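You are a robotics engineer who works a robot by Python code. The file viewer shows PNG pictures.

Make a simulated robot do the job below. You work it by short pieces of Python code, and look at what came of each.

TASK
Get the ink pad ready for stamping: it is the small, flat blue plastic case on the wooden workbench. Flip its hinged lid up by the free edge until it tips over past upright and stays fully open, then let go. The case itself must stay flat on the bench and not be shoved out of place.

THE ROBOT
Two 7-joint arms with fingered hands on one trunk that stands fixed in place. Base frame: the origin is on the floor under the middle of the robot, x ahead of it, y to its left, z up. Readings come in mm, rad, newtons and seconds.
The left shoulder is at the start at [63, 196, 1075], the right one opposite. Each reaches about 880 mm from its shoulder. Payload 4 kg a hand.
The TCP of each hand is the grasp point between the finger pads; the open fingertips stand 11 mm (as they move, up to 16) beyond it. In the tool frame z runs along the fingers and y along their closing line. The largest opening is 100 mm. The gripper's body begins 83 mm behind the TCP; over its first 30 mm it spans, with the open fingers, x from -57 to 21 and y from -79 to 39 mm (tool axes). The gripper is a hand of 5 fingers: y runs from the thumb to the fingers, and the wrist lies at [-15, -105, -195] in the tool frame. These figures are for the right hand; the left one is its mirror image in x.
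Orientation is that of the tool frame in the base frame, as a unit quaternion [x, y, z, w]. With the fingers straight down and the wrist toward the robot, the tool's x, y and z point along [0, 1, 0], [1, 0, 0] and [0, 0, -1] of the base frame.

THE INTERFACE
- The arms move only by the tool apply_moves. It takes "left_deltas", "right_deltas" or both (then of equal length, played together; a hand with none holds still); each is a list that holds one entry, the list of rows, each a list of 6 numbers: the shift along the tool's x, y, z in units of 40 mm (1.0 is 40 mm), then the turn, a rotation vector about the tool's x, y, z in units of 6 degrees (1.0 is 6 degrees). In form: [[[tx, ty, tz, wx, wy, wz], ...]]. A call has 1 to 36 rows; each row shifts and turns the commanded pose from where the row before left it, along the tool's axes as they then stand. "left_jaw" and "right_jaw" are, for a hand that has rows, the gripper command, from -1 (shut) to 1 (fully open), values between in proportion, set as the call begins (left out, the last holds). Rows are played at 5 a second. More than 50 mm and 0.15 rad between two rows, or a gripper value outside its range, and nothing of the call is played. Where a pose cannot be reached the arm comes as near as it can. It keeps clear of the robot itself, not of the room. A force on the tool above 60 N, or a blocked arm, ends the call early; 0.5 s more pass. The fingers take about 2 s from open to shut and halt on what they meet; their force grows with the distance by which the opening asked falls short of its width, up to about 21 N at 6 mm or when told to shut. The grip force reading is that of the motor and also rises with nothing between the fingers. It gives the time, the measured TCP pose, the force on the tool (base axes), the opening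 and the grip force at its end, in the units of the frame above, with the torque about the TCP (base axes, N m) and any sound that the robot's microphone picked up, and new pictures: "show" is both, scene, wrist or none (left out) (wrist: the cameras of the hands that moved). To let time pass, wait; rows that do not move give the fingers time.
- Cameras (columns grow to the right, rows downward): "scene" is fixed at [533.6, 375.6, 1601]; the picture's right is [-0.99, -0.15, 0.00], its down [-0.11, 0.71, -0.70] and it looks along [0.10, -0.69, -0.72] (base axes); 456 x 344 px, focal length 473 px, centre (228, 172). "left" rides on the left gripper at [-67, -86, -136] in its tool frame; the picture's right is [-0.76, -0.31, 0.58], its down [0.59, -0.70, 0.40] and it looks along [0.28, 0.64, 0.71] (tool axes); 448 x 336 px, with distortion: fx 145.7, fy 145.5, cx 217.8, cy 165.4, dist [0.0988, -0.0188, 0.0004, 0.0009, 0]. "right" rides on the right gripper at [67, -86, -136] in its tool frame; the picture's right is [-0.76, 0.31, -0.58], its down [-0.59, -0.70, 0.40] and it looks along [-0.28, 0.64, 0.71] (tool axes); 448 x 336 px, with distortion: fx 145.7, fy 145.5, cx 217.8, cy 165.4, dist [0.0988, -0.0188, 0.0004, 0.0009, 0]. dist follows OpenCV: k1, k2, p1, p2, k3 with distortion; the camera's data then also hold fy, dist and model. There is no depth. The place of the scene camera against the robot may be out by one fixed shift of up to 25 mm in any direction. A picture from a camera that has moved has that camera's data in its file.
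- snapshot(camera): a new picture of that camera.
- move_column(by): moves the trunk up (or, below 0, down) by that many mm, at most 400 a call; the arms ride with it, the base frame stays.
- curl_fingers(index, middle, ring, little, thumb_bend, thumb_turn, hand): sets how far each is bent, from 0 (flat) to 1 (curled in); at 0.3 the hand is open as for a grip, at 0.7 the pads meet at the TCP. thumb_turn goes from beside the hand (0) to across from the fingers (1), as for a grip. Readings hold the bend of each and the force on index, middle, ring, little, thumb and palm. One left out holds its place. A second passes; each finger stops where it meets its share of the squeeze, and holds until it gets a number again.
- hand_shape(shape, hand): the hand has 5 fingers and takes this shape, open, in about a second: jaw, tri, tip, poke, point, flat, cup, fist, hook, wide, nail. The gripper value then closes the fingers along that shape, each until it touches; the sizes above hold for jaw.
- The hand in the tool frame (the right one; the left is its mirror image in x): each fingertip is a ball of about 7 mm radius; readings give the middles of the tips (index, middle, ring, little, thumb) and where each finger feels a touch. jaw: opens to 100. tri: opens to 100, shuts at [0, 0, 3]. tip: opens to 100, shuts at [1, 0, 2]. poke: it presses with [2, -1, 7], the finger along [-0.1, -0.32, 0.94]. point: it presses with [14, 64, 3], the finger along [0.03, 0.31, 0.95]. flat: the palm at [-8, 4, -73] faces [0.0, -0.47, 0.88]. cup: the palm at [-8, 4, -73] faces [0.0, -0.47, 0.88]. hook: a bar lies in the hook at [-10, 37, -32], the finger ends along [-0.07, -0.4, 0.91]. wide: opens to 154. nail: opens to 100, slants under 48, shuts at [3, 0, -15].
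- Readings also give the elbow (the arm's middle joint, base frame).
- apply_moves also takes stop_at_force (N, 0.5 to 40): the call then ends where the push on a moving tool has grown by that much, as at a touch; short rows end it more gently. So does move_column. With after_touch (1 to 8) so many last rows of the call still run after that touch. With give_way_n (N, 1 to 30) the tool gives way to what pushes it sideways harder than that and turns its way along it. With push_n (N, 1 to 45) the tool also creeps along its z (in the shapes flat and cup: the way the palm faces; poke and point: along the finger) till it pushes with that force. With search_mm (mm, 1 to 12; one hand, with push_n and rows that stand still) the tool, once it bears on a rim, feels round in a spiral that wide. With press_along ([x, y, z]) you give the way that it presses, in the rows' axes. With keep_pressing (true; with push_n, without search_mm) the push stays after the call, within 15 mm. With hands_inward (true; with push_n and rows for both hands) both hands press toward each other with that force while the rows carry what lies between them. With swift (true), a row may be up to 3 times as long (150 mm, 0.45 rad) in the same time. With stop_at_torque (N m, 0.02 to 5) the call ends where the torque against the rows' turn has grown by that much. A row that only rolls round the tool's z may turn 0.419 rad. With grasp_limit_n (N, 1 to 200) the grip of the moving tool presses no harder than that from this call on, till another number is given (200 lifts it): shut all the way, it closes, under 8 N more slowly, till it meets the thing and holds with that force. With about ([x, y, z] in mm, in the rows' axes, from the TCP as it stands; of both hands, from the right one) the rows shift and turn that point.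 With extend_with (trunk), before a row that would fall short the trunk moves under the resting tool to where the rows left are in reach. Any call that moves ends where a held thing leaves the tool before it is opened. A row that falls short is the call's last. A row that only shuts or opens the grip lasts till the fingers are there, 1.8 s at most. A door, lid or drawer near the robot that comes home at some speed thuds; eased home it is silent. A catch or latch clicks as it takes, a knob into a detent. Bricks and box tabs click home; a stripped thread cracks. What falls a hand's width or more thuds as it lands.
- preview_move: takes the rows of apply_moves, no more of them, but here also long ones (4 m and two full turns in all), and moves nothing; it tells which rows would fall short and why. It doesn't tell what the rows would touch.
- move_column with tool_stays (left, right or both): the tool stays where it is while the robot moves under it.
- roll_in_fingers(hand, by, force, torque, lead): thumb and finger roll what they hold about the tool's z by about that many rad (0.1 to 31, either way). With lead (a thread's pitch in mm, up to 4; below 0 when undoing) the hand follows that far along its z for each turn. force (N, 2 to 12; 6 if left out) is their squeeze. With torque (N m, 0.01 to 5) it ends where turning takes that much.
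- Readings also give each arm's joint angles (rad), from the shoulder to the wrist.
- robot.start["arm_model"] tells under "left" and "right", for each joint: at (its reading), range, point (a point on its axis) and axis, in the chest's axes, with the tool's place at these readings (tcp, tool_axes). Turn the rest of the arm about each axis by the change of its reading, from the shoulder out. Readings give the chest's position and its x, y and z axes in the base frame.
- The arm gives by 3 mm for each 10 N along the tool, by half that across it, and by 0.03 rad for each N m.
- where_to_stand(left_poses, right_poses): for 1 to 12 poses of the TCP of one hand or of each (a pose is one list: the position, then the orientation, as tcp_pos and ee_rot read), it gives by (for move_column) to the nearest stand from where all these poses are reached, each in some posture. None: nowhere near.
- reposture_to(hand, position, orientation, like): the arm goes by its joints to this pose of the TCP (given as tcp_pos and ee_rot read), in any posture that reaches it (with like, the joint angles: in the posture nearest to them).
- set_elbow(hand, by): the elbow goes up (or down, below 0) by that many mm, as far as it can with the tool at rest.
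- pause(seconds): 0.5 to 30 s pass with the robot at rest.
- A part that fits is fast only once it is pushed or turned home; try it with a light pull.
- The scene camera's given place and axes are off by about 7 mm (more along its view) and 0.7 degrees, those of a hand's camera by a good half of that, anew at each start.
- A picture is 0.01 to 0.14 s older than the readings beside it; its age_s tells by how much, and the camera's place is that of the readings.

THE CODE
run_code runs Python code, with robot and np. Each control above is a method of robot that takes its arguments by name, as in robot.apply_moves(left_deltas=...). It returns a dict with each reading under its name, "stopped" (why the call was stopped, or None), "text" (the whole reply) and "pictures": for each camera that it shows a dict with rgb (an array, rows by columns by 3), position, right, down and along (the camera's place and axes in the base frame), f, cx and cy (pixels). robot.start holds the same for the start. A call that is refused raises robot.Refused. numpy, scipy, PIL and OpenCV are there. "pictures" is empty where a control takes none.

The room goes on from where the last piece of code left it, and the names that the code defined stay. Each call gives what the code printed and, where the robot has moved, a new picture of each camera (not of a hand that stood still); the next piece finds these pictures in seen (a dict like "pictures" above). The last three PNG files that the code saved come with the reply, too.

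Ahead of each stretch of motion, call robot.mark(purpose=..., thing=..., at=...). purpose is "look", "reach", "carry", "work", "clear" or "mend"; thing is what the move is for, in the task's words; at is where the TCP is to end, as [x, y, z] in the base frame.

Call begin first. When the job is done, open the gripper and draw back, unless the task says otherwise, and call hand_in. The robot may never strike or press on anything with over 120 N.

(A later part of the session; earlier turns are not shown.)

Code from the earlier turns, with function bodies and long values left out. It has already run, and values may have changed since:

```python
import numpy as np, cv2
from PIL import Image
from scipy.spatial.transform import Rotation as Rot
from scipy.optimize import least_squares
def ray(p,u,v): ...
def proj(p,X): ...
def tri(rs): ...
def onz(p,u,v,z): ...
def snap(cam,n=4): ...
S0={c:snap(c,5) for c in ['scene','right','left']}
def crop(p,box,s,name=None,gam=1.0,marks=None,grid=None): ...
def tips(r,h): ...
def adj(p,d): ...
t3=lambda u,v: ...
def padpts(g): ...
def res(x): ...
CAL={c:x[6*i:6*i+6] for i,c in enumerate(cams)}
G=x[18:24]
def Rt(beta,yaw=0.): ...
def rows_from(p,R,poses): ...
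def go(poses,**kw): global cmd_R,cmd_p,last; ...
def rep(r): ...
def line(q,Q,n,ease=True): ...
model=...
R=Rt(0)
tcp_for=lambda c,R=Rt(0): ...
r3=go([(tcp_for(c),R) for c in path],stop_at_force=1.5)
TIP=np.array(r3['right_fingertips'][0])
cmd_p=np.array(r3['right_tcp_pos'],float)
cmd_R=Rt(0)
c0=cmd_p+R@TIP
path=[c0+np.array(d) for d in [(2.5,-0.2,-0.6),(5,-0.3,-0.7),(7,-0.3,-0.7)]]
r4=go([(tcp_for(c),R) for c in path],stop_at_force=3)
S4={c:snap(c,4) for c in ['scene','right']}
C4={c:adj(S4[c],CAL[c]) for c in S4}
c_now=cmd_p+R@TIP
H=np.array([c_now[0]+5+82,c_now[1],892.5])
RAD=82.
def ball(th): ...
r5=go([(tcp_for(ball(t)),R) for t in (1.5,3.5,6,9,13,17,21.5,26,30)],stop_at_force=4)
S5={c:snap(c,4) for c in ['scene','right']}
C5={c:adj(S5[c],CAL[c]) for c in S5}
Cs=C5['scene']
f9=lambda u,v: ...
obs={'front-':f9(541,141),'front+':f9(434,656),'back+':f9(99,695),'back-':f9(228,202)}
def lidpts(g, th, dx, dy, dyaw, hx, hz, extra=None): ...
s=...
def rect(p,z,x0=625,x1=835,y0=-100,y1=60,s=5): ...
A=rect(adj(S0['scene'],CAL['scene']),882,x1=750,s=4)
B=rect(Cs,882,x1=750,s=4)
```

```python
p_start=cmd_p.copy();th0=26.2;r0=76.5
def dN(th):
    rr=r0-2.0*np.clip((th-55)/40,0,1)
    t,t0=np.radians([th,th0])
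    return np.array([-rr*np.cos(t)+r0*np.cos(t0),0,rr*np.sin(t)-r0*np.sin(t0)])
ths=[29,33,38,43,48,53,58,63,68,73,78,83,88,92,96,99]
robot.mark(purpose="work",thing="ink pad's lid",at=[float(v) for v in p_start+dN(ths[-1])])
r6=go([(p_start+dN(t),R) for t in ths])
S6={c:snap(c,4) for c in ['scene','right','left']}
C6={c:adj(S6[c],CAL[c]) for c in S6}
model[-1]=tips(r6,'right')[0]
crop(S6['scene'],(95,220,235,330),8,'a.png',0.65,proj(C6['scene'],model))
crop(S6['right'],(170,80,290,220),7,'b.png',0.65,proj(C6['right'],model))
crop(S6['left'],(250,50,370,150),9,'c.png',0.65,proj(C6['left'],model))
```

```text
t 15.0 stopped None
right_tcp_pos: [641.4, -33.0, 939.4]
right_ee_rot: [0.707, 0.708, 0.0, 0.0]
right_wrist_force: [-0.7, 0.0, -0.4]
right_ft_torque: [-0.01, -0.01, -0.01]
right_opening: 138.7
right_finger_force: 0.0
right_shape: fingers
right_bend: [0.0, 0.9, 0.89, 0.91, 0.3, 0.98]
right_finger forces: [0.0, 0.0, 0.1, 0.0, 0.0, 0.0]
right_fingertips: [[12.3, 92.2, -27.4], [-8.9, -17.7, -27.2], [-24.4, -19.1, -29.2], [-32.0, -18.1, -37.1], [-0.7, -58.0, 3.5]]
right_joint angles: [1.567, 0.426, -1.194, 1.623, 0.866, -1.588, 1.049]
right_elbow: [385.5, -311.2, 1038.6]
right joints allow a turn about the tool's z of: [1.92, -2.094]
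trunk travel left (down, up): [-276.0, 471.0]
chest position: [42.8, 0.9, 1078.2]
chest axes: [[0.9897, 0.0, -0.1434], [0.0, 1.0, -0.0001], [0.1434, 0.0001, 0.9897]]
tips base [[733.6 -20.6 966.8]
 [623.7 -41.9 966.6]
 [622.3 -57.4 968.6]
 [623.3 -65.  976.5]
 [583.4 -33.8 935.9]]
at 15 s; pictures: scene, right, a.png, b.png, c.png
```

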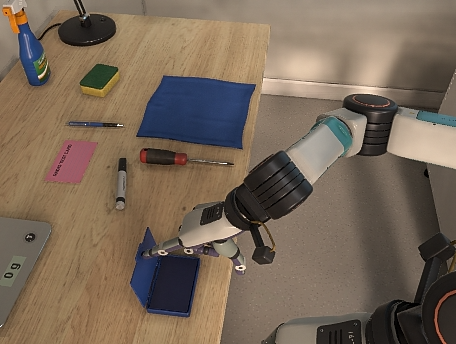

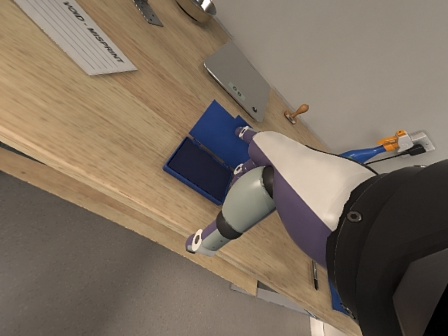

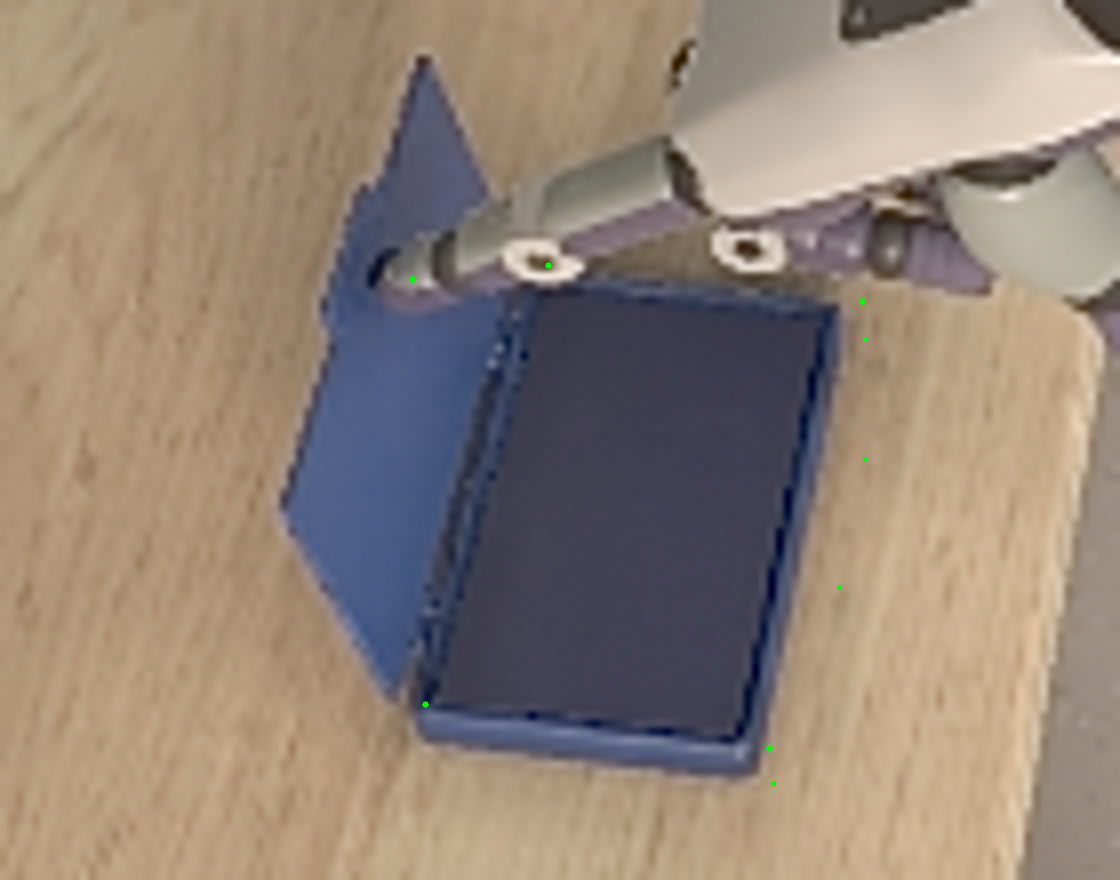

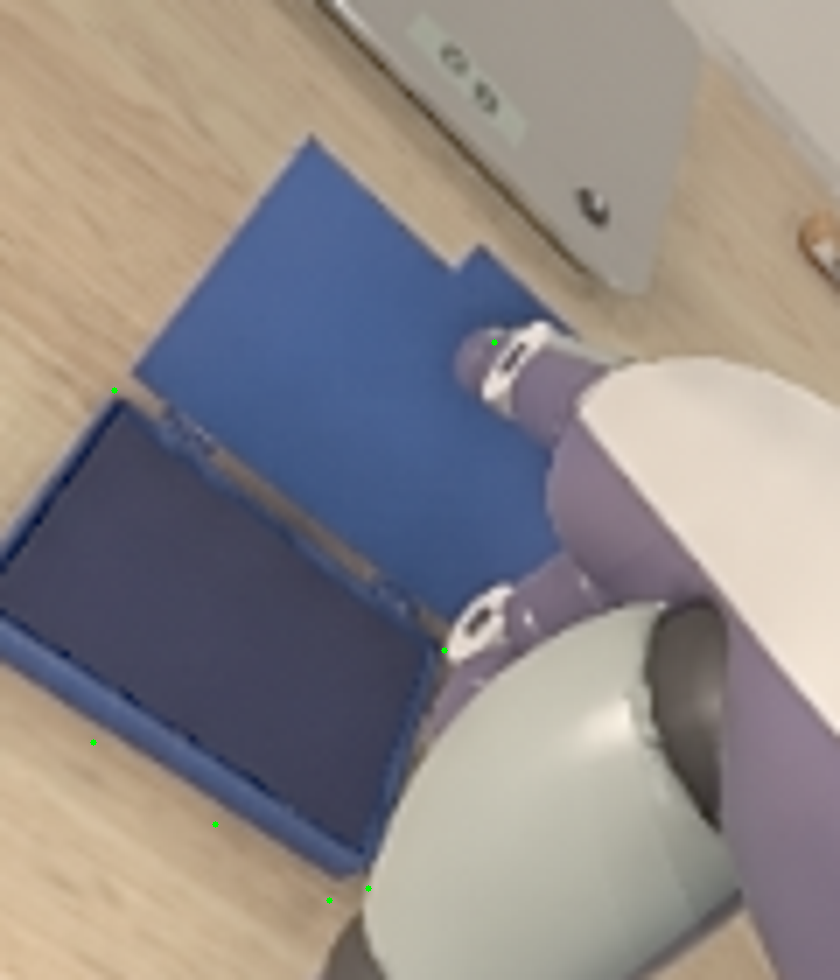

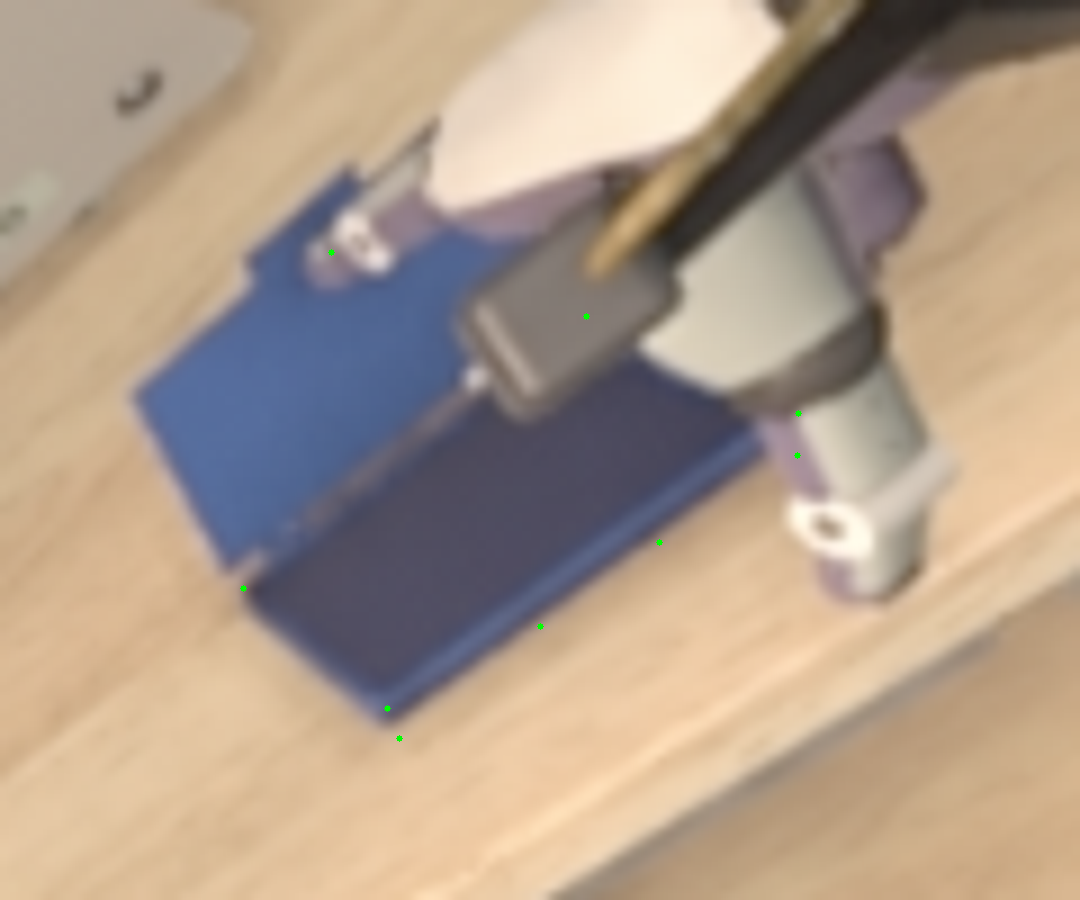

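```python
o6={'scene':{'front-':(95+423/8,220+53/8),'front+':(95+279/8,220+513/8),'back+':(95+392/8,220+700/8),'tab-':(95+362/8,220+187/8),'tab+':(95+320/8,220+320/8)},
'right':{'front+':(170+311/7,80+133/7),'back+':(170+133/7,80+372/7),'tab+':(170+481/7,80+243/7)},
'left':{'front+':(250+133/9,50+398/9),'back+':(250+232/9,50+578/9),'tab+':(250+245/9,50+265/9),'tab-':(250+348/9,50+163/9)}}
for n in ['front+','back+','tab+']:
    print(n,*tri([ray(C6[c],*o6[c][n]) for c in o6]))
for cs in (['scene'],['scene','right','left']):
  for hx,hz in [(1.5,2.5),(2,4)]:
    f=lambda z:np.concatenate([proj(C6[c],lidpts(G,*z,hx,hz)[n])[0]-o6[c][n] for c in cs for n in o6[c]])
    s=least_squares(f,[100,3,0,0]);print(cs,hx,hz,s.x,s.fun.round(1));L=lidpts(G,*s.x,hx,hz);print({k:v.round(1) for k,v in L.items()})
    n_=np.cross(L['front+']-L['back+'],L['back-']-L['back+']);n_/=np.linalg.norm(n_);print('ball to lid top plane',(model[-1]-L['back+'])@n_)
S6b=snap('scene',4)
print('change',np.abs(S6b['rgb']-S6['scene']['rgb'])[220:330,110:200].max())
crop(S6['scene'],(125,235,170,275),22,'a.png',0.6)
```

```text
front+ [745.653  33.262 964.421] [0.3, 0.8, 0.5]
back+ [733.73   32.166 892.091] [0.5, 1.1, 0.7]
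tab+ [747.653  -5.921 971.923] [0.6, 1.1, 0.5]
['scene'] 1.5 2.5 [100.143   3.506  -1.624   0.002] [-0.2  1.1 -0.  -0.5 -0.  -0.5  0.   0.4  0.1 -0.3]
{'back-': array([735. , -77.6, 890.8]), 'front-': array([747.7, -77.5, 961.6]), 'front+': array([746.7,  31.2, 961.6]), 'back+': array([734. ,  31.1, 890.8]), 'tab-': array([748.7, -38.6, 969.1]), 'tab+': array([748.4,  -7.6, 969.1])}
ball to lid top plane -14.28199307001105
['scene'] 2 4 [100.164   1.82   -2.393   0.002] [-0.2  1.2 -0.  -0.5 -0.  -0.6  0.   0.4  0.1 -0.3]
{'back-': array([735.4, -78.4, 889.5]), 'front-': array([748.1, -78.3, 960.3]), 'front+': array([747.1,  30.4, 960.3]), 'back+': array([734.4,  30.3, 889.5]), 'tab-': array([749.1, -39.4, 967.8]), 'tab+': array([748.8,  -8.4, 967.8])}
ball to lid top plane -14.902031239851958
['scene', 'right', 'left'] 1.5 2.5 [99.581  4.915 -0.874 -0.001] [-0.6  1.3 -0.7 -0.3 -1.  -0.3 -0.4  0.6 -0.4 -0.1 -0.4  1.7 -0.2  0.3 -1.2  1.2  0.5 -0.2 -0.2 -0.3  0.5  0.1  0.8  0.9]
{'back-': array([736.2, -77. , 890.8]), 'front-': array([748.2, -76.9, 961.7]), 'front+': array([747.6,  31.8, 961.7]), 'back+': array([735.6,  31.7, 890.8]), 'tab-': array([749.2, -38.1, 969.2]), 'tab+': array([749.1,  -7.1, 969.2])}
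ball to lid top plane -14.937671952348964
['scene', 'right', 'left'] 2 4 [99.198  3.903 -1.215 -0.003] [-0.7  1.5 -0.9 -0.2 -1.5 -0.2 -0.5  0.7 -0.5  0.  -0.5  2.3 -0.1  0.4 -1.5  1.7  0.6 -0.1 -0.1 -0.4  0.6  0.3  0.9  1.2]
{'back-': array([737.2, -77.4, 889.6]), 'front-': array([748.7, -77.3, 960.6]), 'front+': array([748.2,  31.4, 960.6]), 'back+': array([736.7,  31.3, 889.6]), 'tab-': array([749.7, -38.5, 968.1]), 'tab+': array([749.6,  -7.5, 968.1])}
ball to lid top plane -15.66496041878029
change 2.25
at 15 s; pictures: a.png
```

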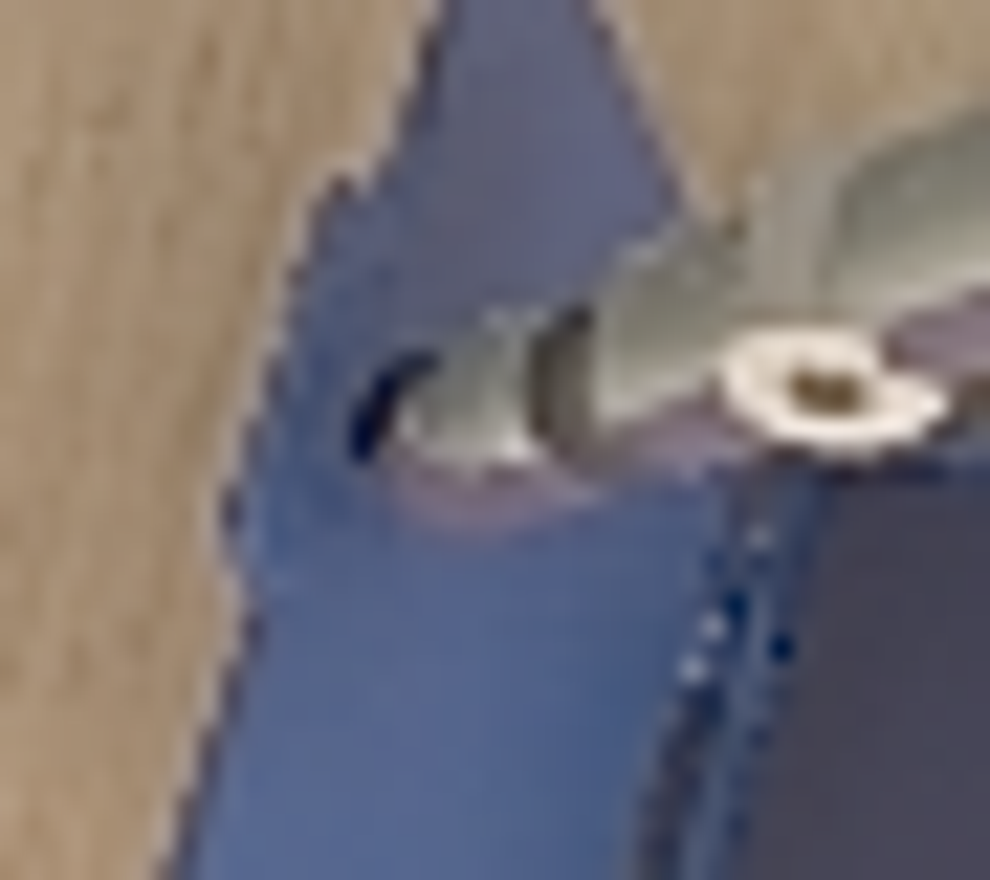

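```python
r7=robot.pause(seconds=1.5);rep(r7)
S7={c:snap(c,4) for c in ['scene','right']}
print('change',np.abs(S7['scene']['rgb']-S6['scene']['rgb'])[220:330,110:200].max())
crop(S7['scene'],(95,220,235,330),8,'a.png',0.65)
crop(S7['right'],(170,80,290,220),7,'b.png',0.65)
```

```text
t 16.5 stopped None
right_tcp_pos: [641.4, -33.3, 939.2]
right_ee_rot: [0.707, 0.708, 0.0, 0.0]
right_wrist_force: [-0.4, 0.0, 0.1]
right_mean force: [-0.07, 0.08, 0.18]
right_ft_torque: [-0.01, 0.0, -0.03]
right_opening: 138.7
right_finger_force: 0.0
right_shape: fingers
right_bend: [0.0, 0.9, 0.89, 0.91, 0.3, 0.98]
right_finger forces: [0.1, 0.1, 0.0, 0.1, 0.1, 0.1]
right_fingertips: [[12.3, 92.2, -27.4], [-8.9, -17.7, -27.2], [-24.4, -19.1, -29.2], [-32.0, -18.1, -37.1], [-0.7, -58.0, 3.5]]
right_joint angles: [1.567, 0.426, -1.194, 1.623, 0.866, -1.59, 1.051]
right_elbow: [385.5, -311.2, 1038.6]
trunk travel left (down, up): [-276.0, 471.0]
chest position: [42.8, 0.9, 1078.2]
chest axes: [[0.9897, 0.0, -0.1434], [0.0, 1.0, -0.0001], [0.1434, 0.0001, 0.9897]]
tips base [[733.6 -20.9 966.6]
 [623.7 -42.2 966.4]
 [622.3 -57.7 968.4]
 [623.3 -65.3 976.3]
 [583.4 -34.1 935.7]]
change 107.25
at 17 s; pictures: scene, a.png, b.png
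```

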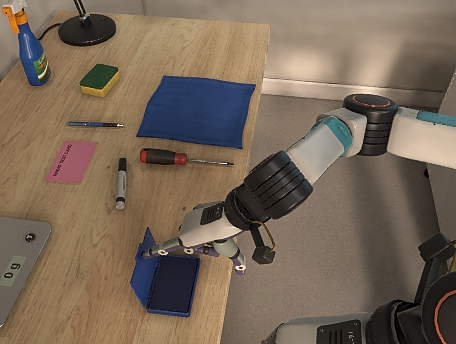

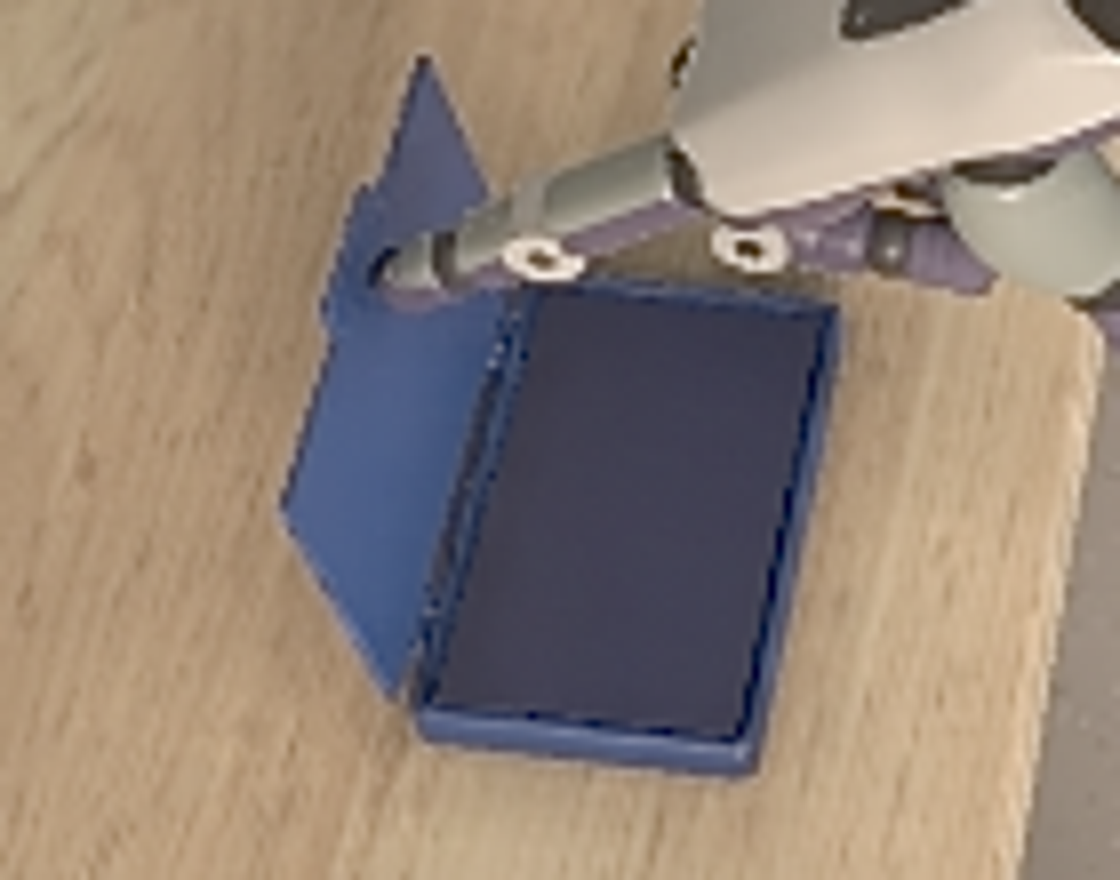

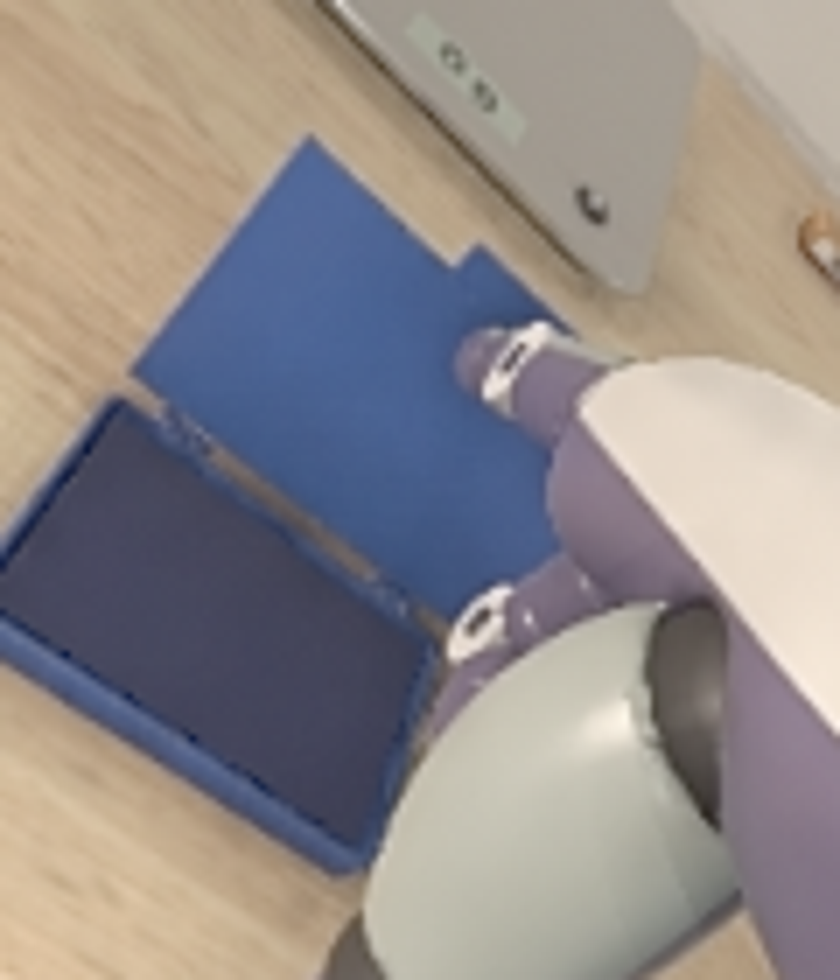

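```python
ths=[101.5,104]
robot.mark(purpose="work",thing="ink pad's lid",at=[float(v) for v in p_start+dN(ths[-1])])
r8=go([(p_start+dN(t),R) for t in ths])
S8={c:snap(c,4) for c in ['scene','right']}
C8={c:adj(S8[c],CAL[c]) for c in S8}
basept=np.array([[95+424/8,220+742/8],[95+755/8,220+775/8],[95+838/8,220+305/8],[95+279/8,220+513/8],[95+423/8,220+53/8]])
crop(S8['scene'],(95,220,235,330),8,'a.png',0.65,basept)
crop(S8['right'],(150,80,290,220),7,'b.png',0.65)
```

```text
t 17.3 stopped None
right_tcp_pos: [647.5, -34.0, 937.4]
right_ee_rot: [0.707, 0.708, 0.0, 0.0]
right_wrist_force: [0.0, 0.0, -0.3]
right_ft_torque: [0.01, -0.04, 0.04]
right_opening: 138.7
right_finger_force: 0.0
right_shape: fingers
right_bend: [0.0, 0.9, 0.89, 0.91, 0.3, 0.98]
right_finger forces: [0.1, 0.0, 0.0, 0.1, 0.1, 0.0]
right_fingertips: [[12.3, 92.2, -27.4], [-8.9, -17.7, -27.2], [-24.4, -19.1, -29.2], [-32.0, -18.1, -37.1], [-0.7, -58.0, 3.5]]
right_joint angles: [1.567, 0.419, -1.196, 1.595, 0.862, -1.576, 1.033]
right_elbow: [384.8, -308.1, 1036.9]
right joints allow a turn about the tool's z of: [1.745, -2.094]
trunk travel left (down, up): [-276.0, 471.0]
chest position: [42.8, 0.8, 1078.2]
chest axes: [[0.9897, 0.0, -0.1434], [0.0, 1.0, 0.0], [0.1434, 0.0, 0.9897]]
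tips base [[739.7 -21.6 964.8]
 [629.8 -42.9 964.6]
 [628.4 -58.4 966.6]
 [629.4 -66.  974.5]
 [589.5 -34.8 933.9]]
at 17 s; pictures: scene, right, a.png, b.png
```

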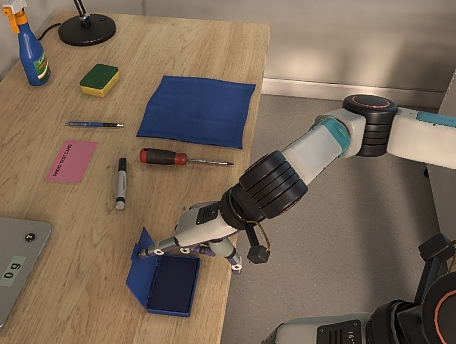

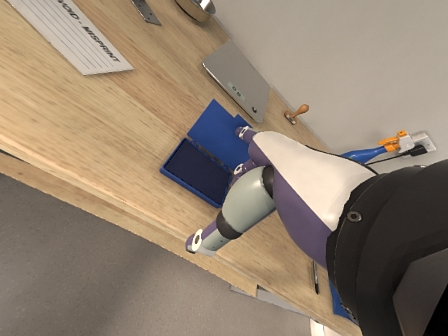

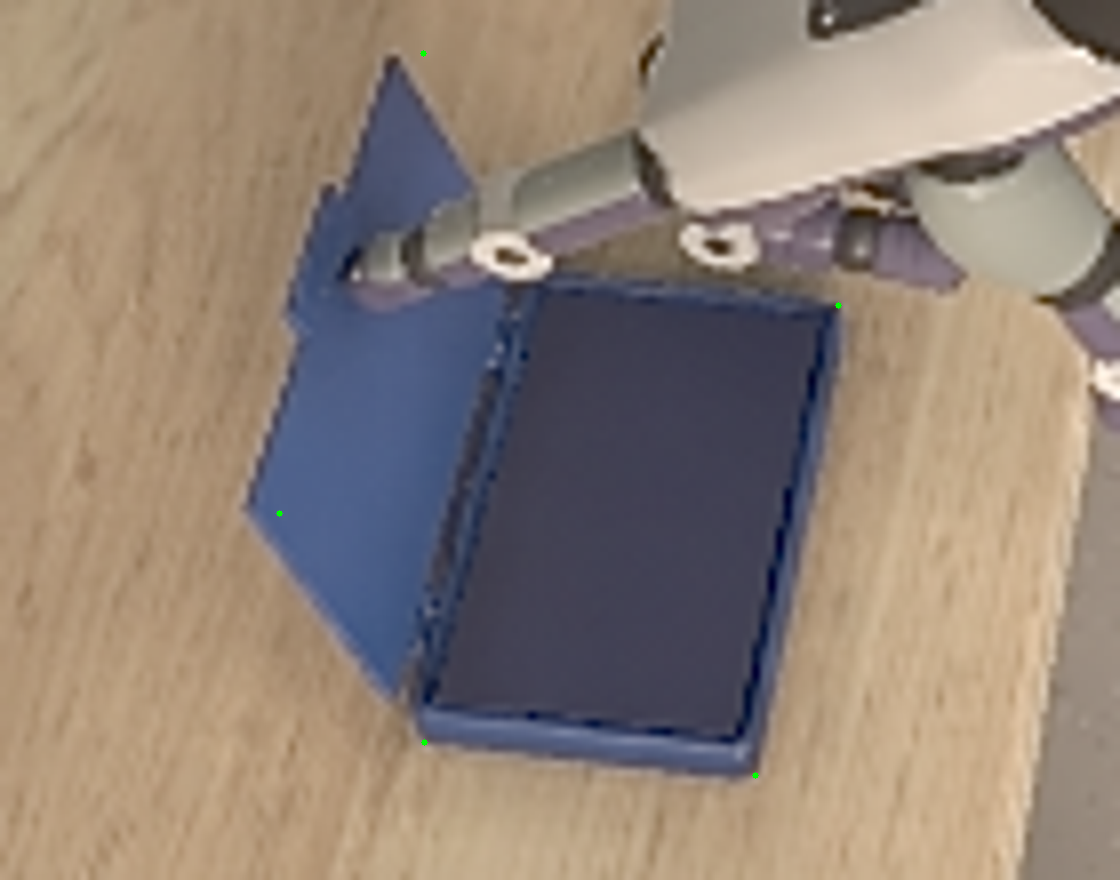

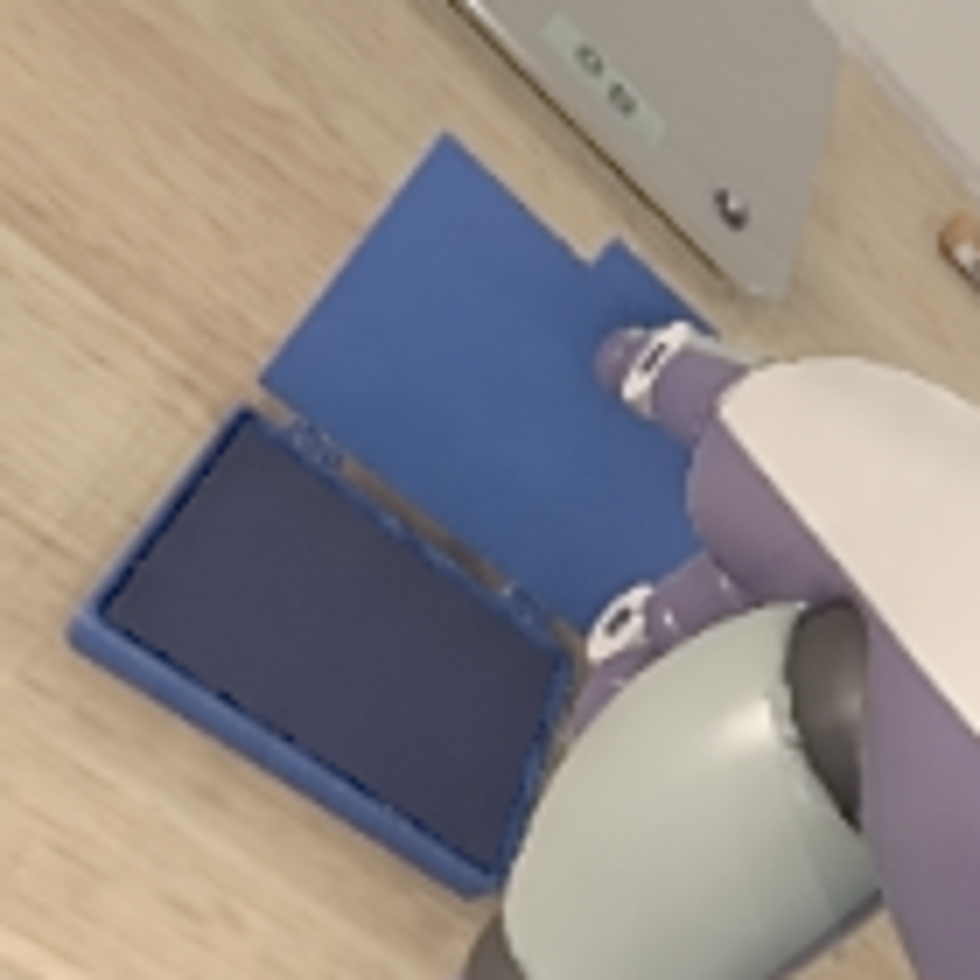

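```python
def bluemask(p):
    a=np.asarray(p['rgb'],float);return np.clip((a[...,2]-a[...,0]+45)/60,0,1).astype(np.float32)
REF=bluemask(S7['scene'])
def base_shift(p):
    m=bluemask(p)
    # near side of the case (rows) and its front side (columns), in pixels against the resting case
    dv=(m[308:324,176:188].sum(0)-REF[308:324,176:188].sum(0)).mean()
    du=(m[295:312,186:202].sum(1)-REF[295:312,186:202].sum(1)).mean()
    return float(du),float(dv)
def lid_corner(p):
    m=bluemask(p)[262:322,85:150]>0.6
    cols=np.where(m.any(0))[0];c=cols.min();return 85+c+0.0,262+np.where(m[:,c])[0].mean()+0.5
angs=np.arange(90,185,0.25)
tab=np.array([proj(Cs,lidpts(G,t,3.5,-1.6,0.002,1.5,2.5)['front+'])[0] for t in angs])
def lid_angle(p):
    q=np.array(lid_corner(p));return float(angs[np.argmin(np.abs(tab[:,0]-q[0]+0.5))]),q
print(base_shift(S8['scene']),lid_angle(S7['scene']),lid_angle(S8['scene']))
th=104
while th<134:
    robot.mark(purpose="work",thing="ink pad's lid",at=[float(v) for v in p_start+dN(th+6)])
    rows=[(p_start+dN(t),R) for t in (th+3,th+6)]
    last=robot.apply_moves(right_deltas=[rows_from(cmd_p,cmd_R,rows)]);cmd_p,cmd_R=rows[-1];th+=6
    s_=snap('scene',2);bs=base_shift(s_);la=lid_angle(s_)
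    print(th,'base',np.round(bs,2),'lid',la,last['right_finger forces'],last['right_wrist_force'],[l for l in last['text'].split('\n') if 'sound' in l or 'touch' in l])
    if max(abs(bs[0]),abs(bs[1]))>0.3 or abs(la[0]-th-1)>4: break
rep(last)
S9={c:snap(c,4) for c in ['scene','right']}
crop(S9['scene'],(85,220,225,330),8,'a.png',0.65,basept)
crop(S9['right'],(130,80,290,220),7,'b.png',0.65)
```

```text
(0.0012255556648597121, 0.011805693618953228) (100.5, array([130., 284.])) (106.0, array([126., 283.]))
110 base [-0.01  0.  ] lid (113.25, array([121. , 283.5])) [0.0, 0.0, 0.1, 0.0, 0.0, 0.0] [0.9, 0.7, -0.3] []
116 base [-0.01 -0.01] lid (121.25, array([116. , 284.5])) [0.0, 0.0, 0.0, 0.0, 0.0, 0.0] [-0.4, 0.5, -0.5] []
t 18.8 stopped None
right_tcp_pos: [662.8, -33.4, 930.4]
right_ee_rot: [0.707, 0.708, 0.0, 0.0]
right_wrist_force: [-0.4, 0.5, -0.5]
right_ft_torque: [-0.01, -0.04, -0.02]
right_opening: 138.7
right_finger_force: 0.1
right_shape: fingers
right_bend: [0.0, 0.9, 0.89, 0.91, 0.3, 0.98]
right_finger forces: [0.0, 0.0, 0.0, 0.0, 0.0, 0.0]
right_fingertips: [[12.3, 92.2, -27.4], [-8.9, -17.7, -27.2], [-24.4, -19.1, -29.2], [-32.0, -18.1, -37.1], [-0.7, -58.0, 3.5]]
right_joint angles: [1.564, 0.396, -1.197, 1.527, 0.852, -1.541, 1.0]
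right_elbow: [386.8, -304.0, 1039.4]
right joints allow a turn about the tool's z of: [1.745, -1.92]
trunk travel left (down, up): [-276.0, 471.0]
chest position: [42.8, 0.9, 1078.2]
chest axes: [[0.9897, 0.0, -0.1434], [0.0, 1.0, -0.0001], [0.1434, 0.0001, 0.9897]]
tips base [[755.  -21.  957.8]
 [645.1 -42.3 957.6]
 [643.7 -57.8 959.6]
 [644.7 -65.4 967.5]
 [604.8 -34.2 926.9]]
at 19 s; pictures: scene, right, a.png, b.png
```

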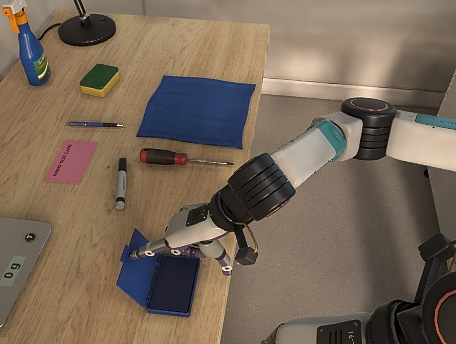

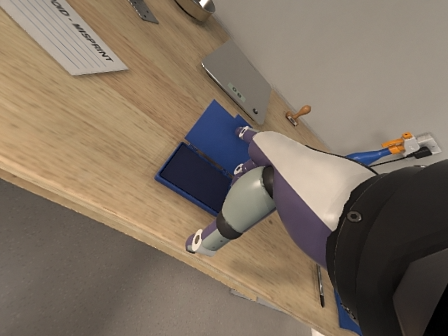

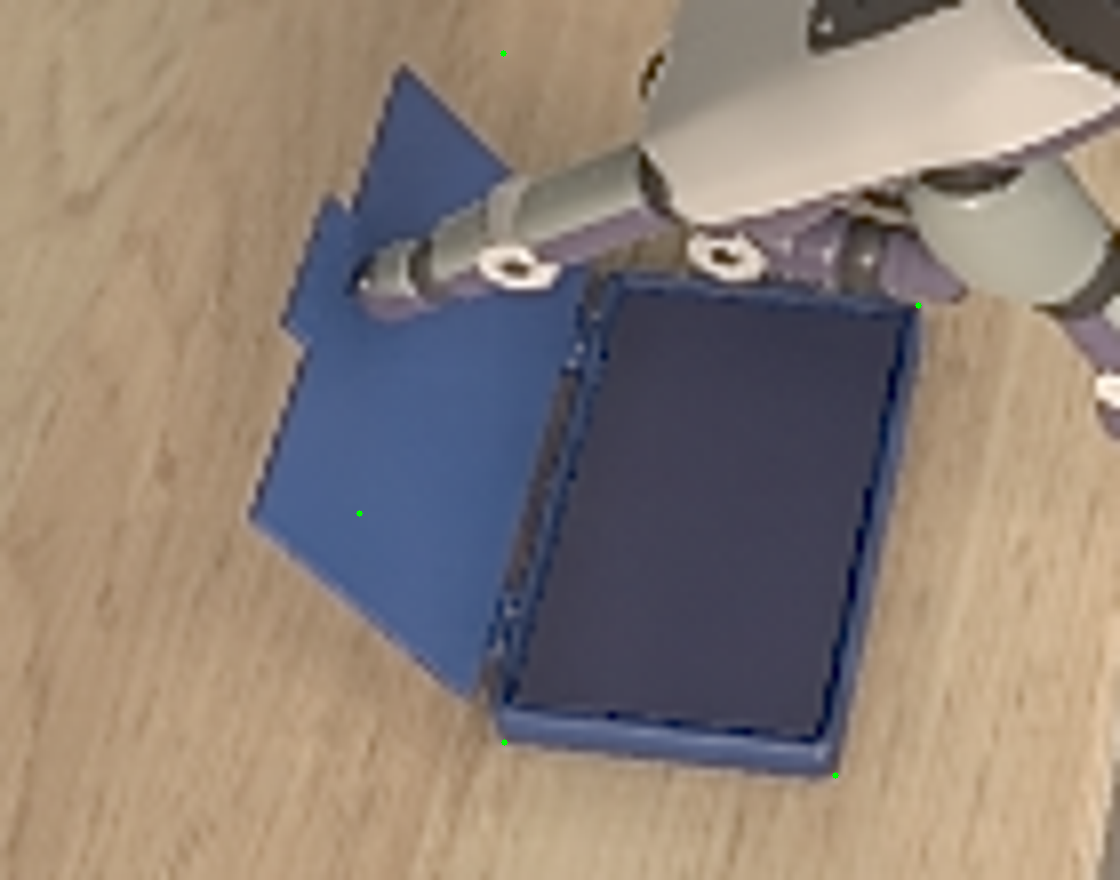

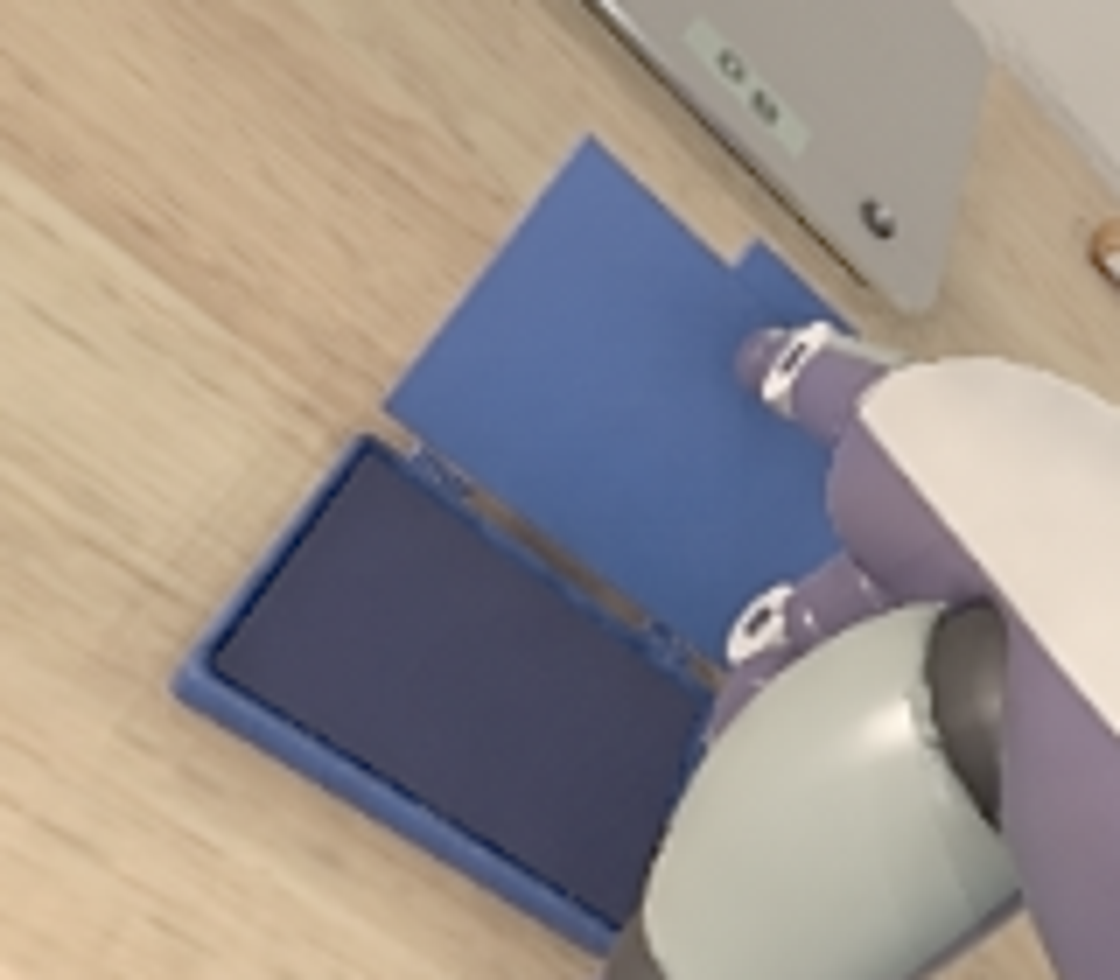

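```python
while th<140:
    robot.mark(purpose="work",thing="ink pad's lid",at=[float(v) for v in p_start+dN(th+5)])
    rows=[(p_start+dN(t),R) for t in (th+2.5,th+5)]
    last=robot.apply_moves(right_deltas=[rows_from(cmd_p,cmd_R,rows)]);cmd_p,cmd_R=rows[-1];th+=5
    s_=snap('scene',2);bs=base_shift(s_);la=lid_angle(s_)
    print(th,'base',np.round(bs,2),'lid',la,last['right_finger forces'],last['right_wrist_force'],[l for l in last['text'].split('\n') if 'sound' in l or 'touch' in l])
    if max(abs(bs[0]),abs(bs[1]))>0.15 or not (1<la[0]-th<10): break
rep(last)
S10={c:snap(c,4) for c in ['scene','right']}
crop(S10['scene'],(85,220,225,330),8,'a.png',0.65,basept)
crop(S10['right'],(130,80,290,220),7,'b.png',0.65)
```

```text
121 base [-0.  0.] lid (126.75, array([113., 285.])) [0.1, 0.0, 0.0, 0.0, 0.1, 0.0] [0.3, -0.4, 0.9] []
126 base [-0.   -0.01] lid (133.0, array([110. , 285.5])) [0.0, 0.0, 0.0, 0.1, 0.0, 0.0] [-0.3, 0.3, -0.3] []
131 base [-0.04 -0.03] lid (140.5, array([107., 287.])) [0.0, 0.1, 0.0, 0.0, 0.1, 0.0] [0.2, 0.1, 0.2] []
136 base [-0.06 -0.01] lid (146.75, array([105., 288.])) [0.1, 0.1, 0.0, 0.0, 0.0, 0.0] [0.7, -0.1, 0.2] []
t 21.6 stopped None
right_tcp_pos: [682.9, -33.8, 916.5]
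right_ee_rot: [0.707, 0.708, 0.0, 0.0]
right_wrist_force: [0.7, -0.1, 0.2]
right_ft_torque: [0.0, -0.01, 0.02]
right_opening: 138.7
right_finger_force: 0.1
right_shape: fingers
right_bend: [0.0, 0.9, 0.89, 0.91, 0.3, 0.98]
right_finger forces: [0.1, 0.1, 0.0, 0.0, 0.0, 0.0]
right_fingertips: [[12.3, 92.2, -27.4], [-8.9, -17.7, -27.2], [-24.4, -19.1, -29.2], [-32.0, -18.1, -37.1], [-0.7, -58.0, 3.5]]
right_joint angles: [1.548, 0.37, -1.206, 1.438, 0.833, -1.484, 0.96]
right_elbow: [390.8, -294.3, 1034.2]
right joints allow a turn about the tool's z of: [1.396, -1.745]
trunk travel left (down, up): [-276.0, 471.0]
chest position: [42.9, 0.8, 1078.2]
chest axes: [[0.9897, 0.0, -0.1435], [0.0, 1.0, 0.0], [0.1435, 0.0, 0.9897]]
tips base [[775.1 -21.4 943.9]
 [665.2 -42.7 943.7]
 [663.8 -58.2 945.7]
 [664.8 -65.8 953.6]
 [624.9 -34.6 913. ]]
at 22 s; pictures: scene, right, a.png, b.png
```

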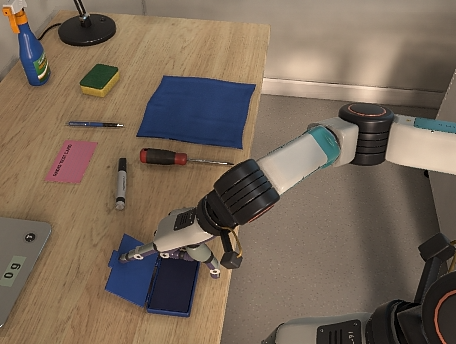

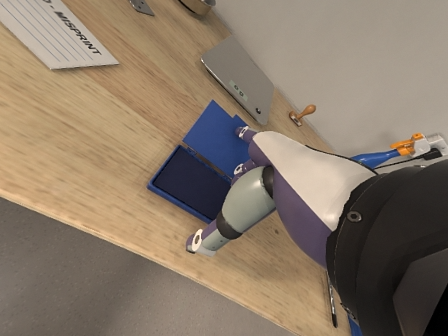

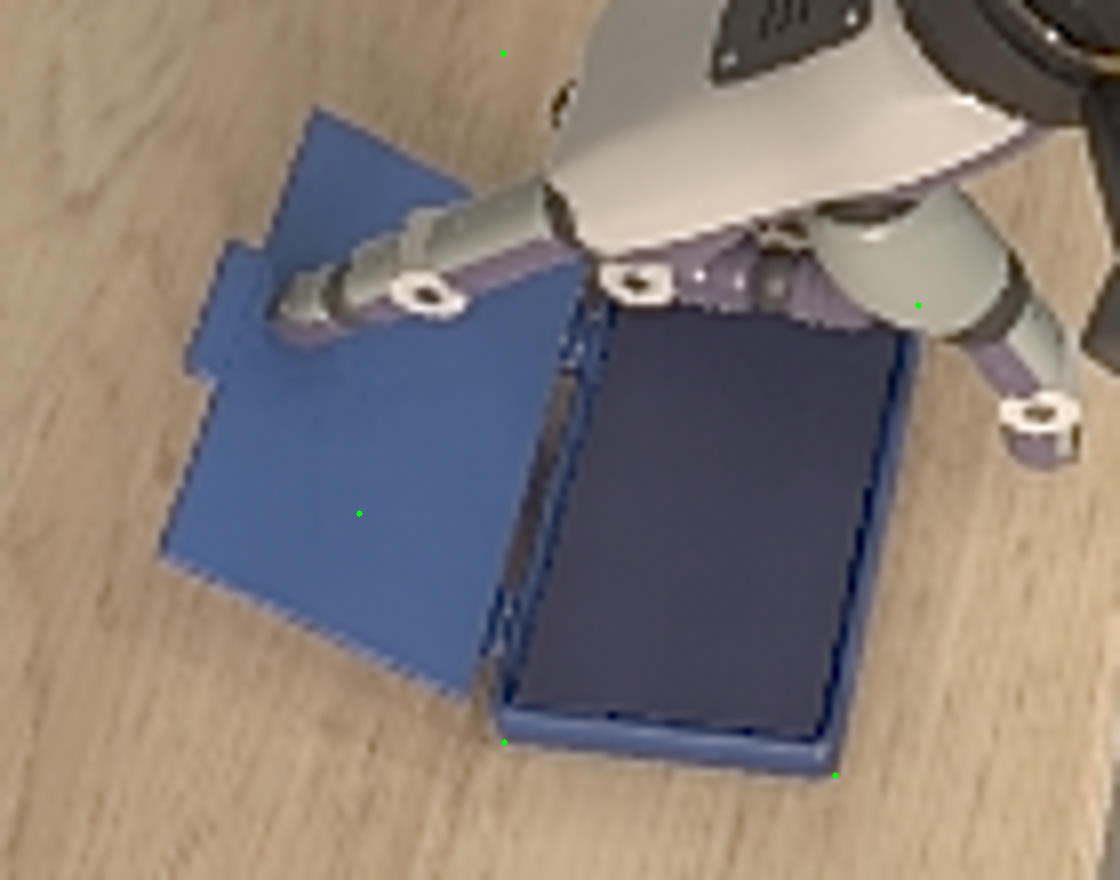

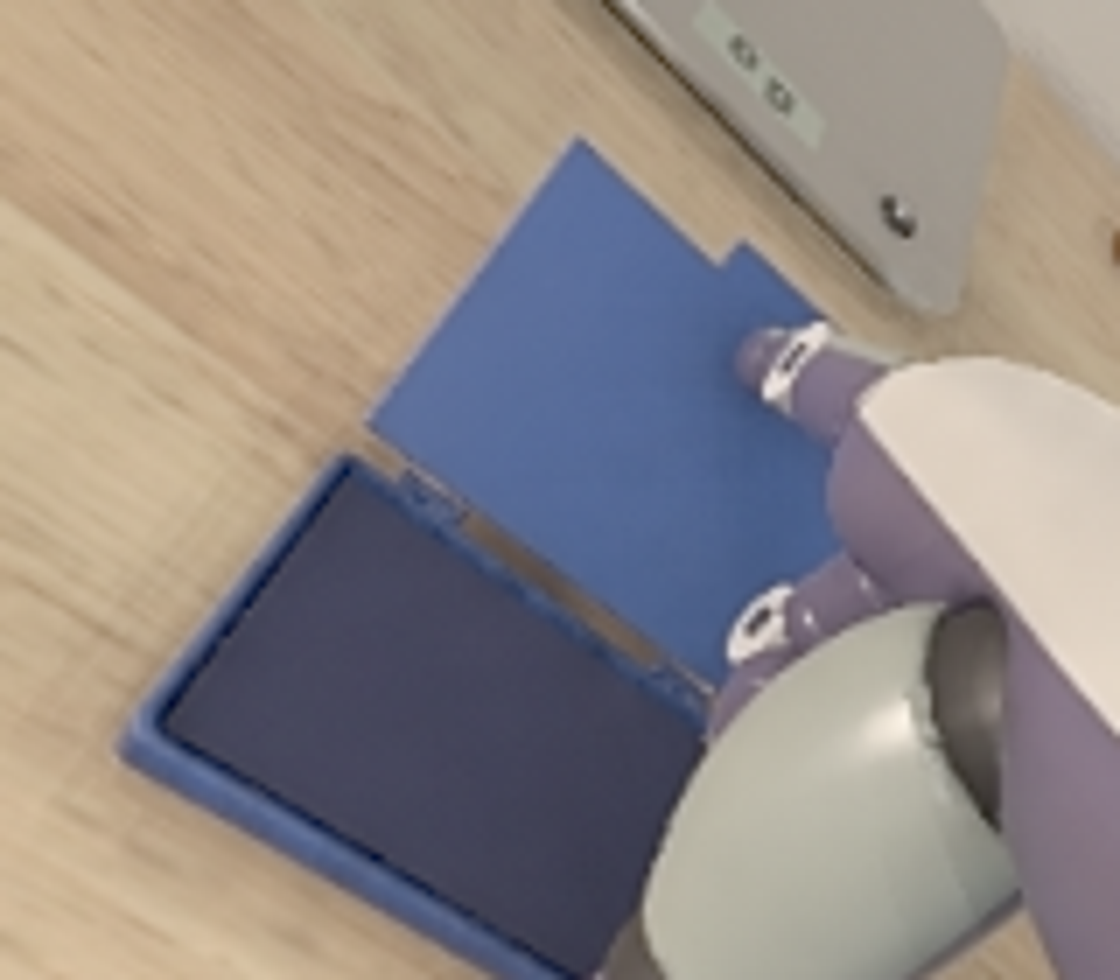

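```python
f8=lambda u,v,x0=85:(x0+u/8,220+v/8)
states=[
 {'front-':f8(423,53,95),'front+':f8(279,513,95),'back+':f8(392,700,95),'tab+':f8(320,320,95),'tab-':f8(362,187,95)},
 {'front-':f8(393,54,95),'front+':f8(245,511,95),'back+':f8(392,700,95),'tab+':f8(286,320,95),'tab-':f8(328,184,95)},
 {'front-':f8(404,62),'front+':f8(249,519),'back+':f8(470,700),'tab+':f8(280,326),'tab-':f8(328,195)},
 {'front-':f8(317,104),'front+':f8(158,557),'back+':f8(466,699),'tab+':f8(183,370),'tab-':f8(230,238)}]
def f(z):
    r=[]
    for t,o in zip(z[5:],states):
        L=lidpts(G,t,z[0],z[1],z[2],z[3],z[4])
        for n in o: r+=list(proj(Cs,L[n])[0]-o[n])
    L=lidpts(G,z[9],z[0],z[1],z[2],z[3],z[4])
    for n in obs: r+=list(proj(Cs,L[n])[0]-obs[n])
    return np.array(r)
s=least_squares(f,[3.5,-1,0,2,2,100,105,120,142,26]);print(s.x,np.sqrt(np.mean(s.fun**2)));Z=s.x
print('hinge x,z (scene model)',G[0]+Z[0]+G[4]/2+Z[3],G[2]-Z[4])
for t,b in zip(Z[5:9],[(733.6,966.8),(739.7,964.8),(755,957.8),(775.1,943.9)]):
    d=np.array(b)-np.array([G[0]+Z[0]+G[4]/2+Z[3]-1.5,G[2]-Z[4]+2]);print(round(t,1),'ball r,angle',np.linalg.norm(d).round(1),np.degrees(np.arctan2(d[1],-d[0])).round(1))
TIP=np.array([12.3,92.2,-27.4]);b0=cmd_p+R@TIP;print(b0)
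HH=np.array([G[0]+Z[0]+G[4]/2+Z[3]-1.5,b0[1],G[2]-Z[4]+2]);d=b0-HH;rb=np.linalg.norm(d);a0=np.degrees(np.arctan2(d[2],-d[0]));print(HH,rb,a0)
def pose2(da):
    a=np.radians(a0+da);c=HH+rb*np.array([-np.cos(a),0,np.sin(a)]);Q=Rt(-0.6*da)
    return c-Q@TIP,Q
pv=robot.preview_move(right_deltas=[rows_from(cmd_p,cmd_R,[pose2(d_) for d_ in range(4,44,4)])]);print(pv['text'])
```

```text
[  3.887   0.763   0.009   2.807  -0.745  99.965 105.211 118.696 140.582  26.691] 0.4132140908124911
hinge x,z (scene model) 733.4775720774808 892.971545399022
100.0 ball r,angle 71.8 91.3
105.2 ball r,angle 70.3 96.3
118.7 ball r,angle 66.9 110.1
140.6 ball r,angle 65.2 131.4
[774.267 -21.7   944.028]
[731.978 -21.7   894.972] 64.76834210938115 130.76314782676462
every row is in reach
right fingertips at the last pose, as now bent (base frame): [[797.0, -22.0, 904.0], [698.0, -43.0, 949.0], [697.0, -58.0, 951.0], [701.0, -67.0, 958.0], [648.0, -34.0, 938.0]]
at 22 s; pictures: scene
```

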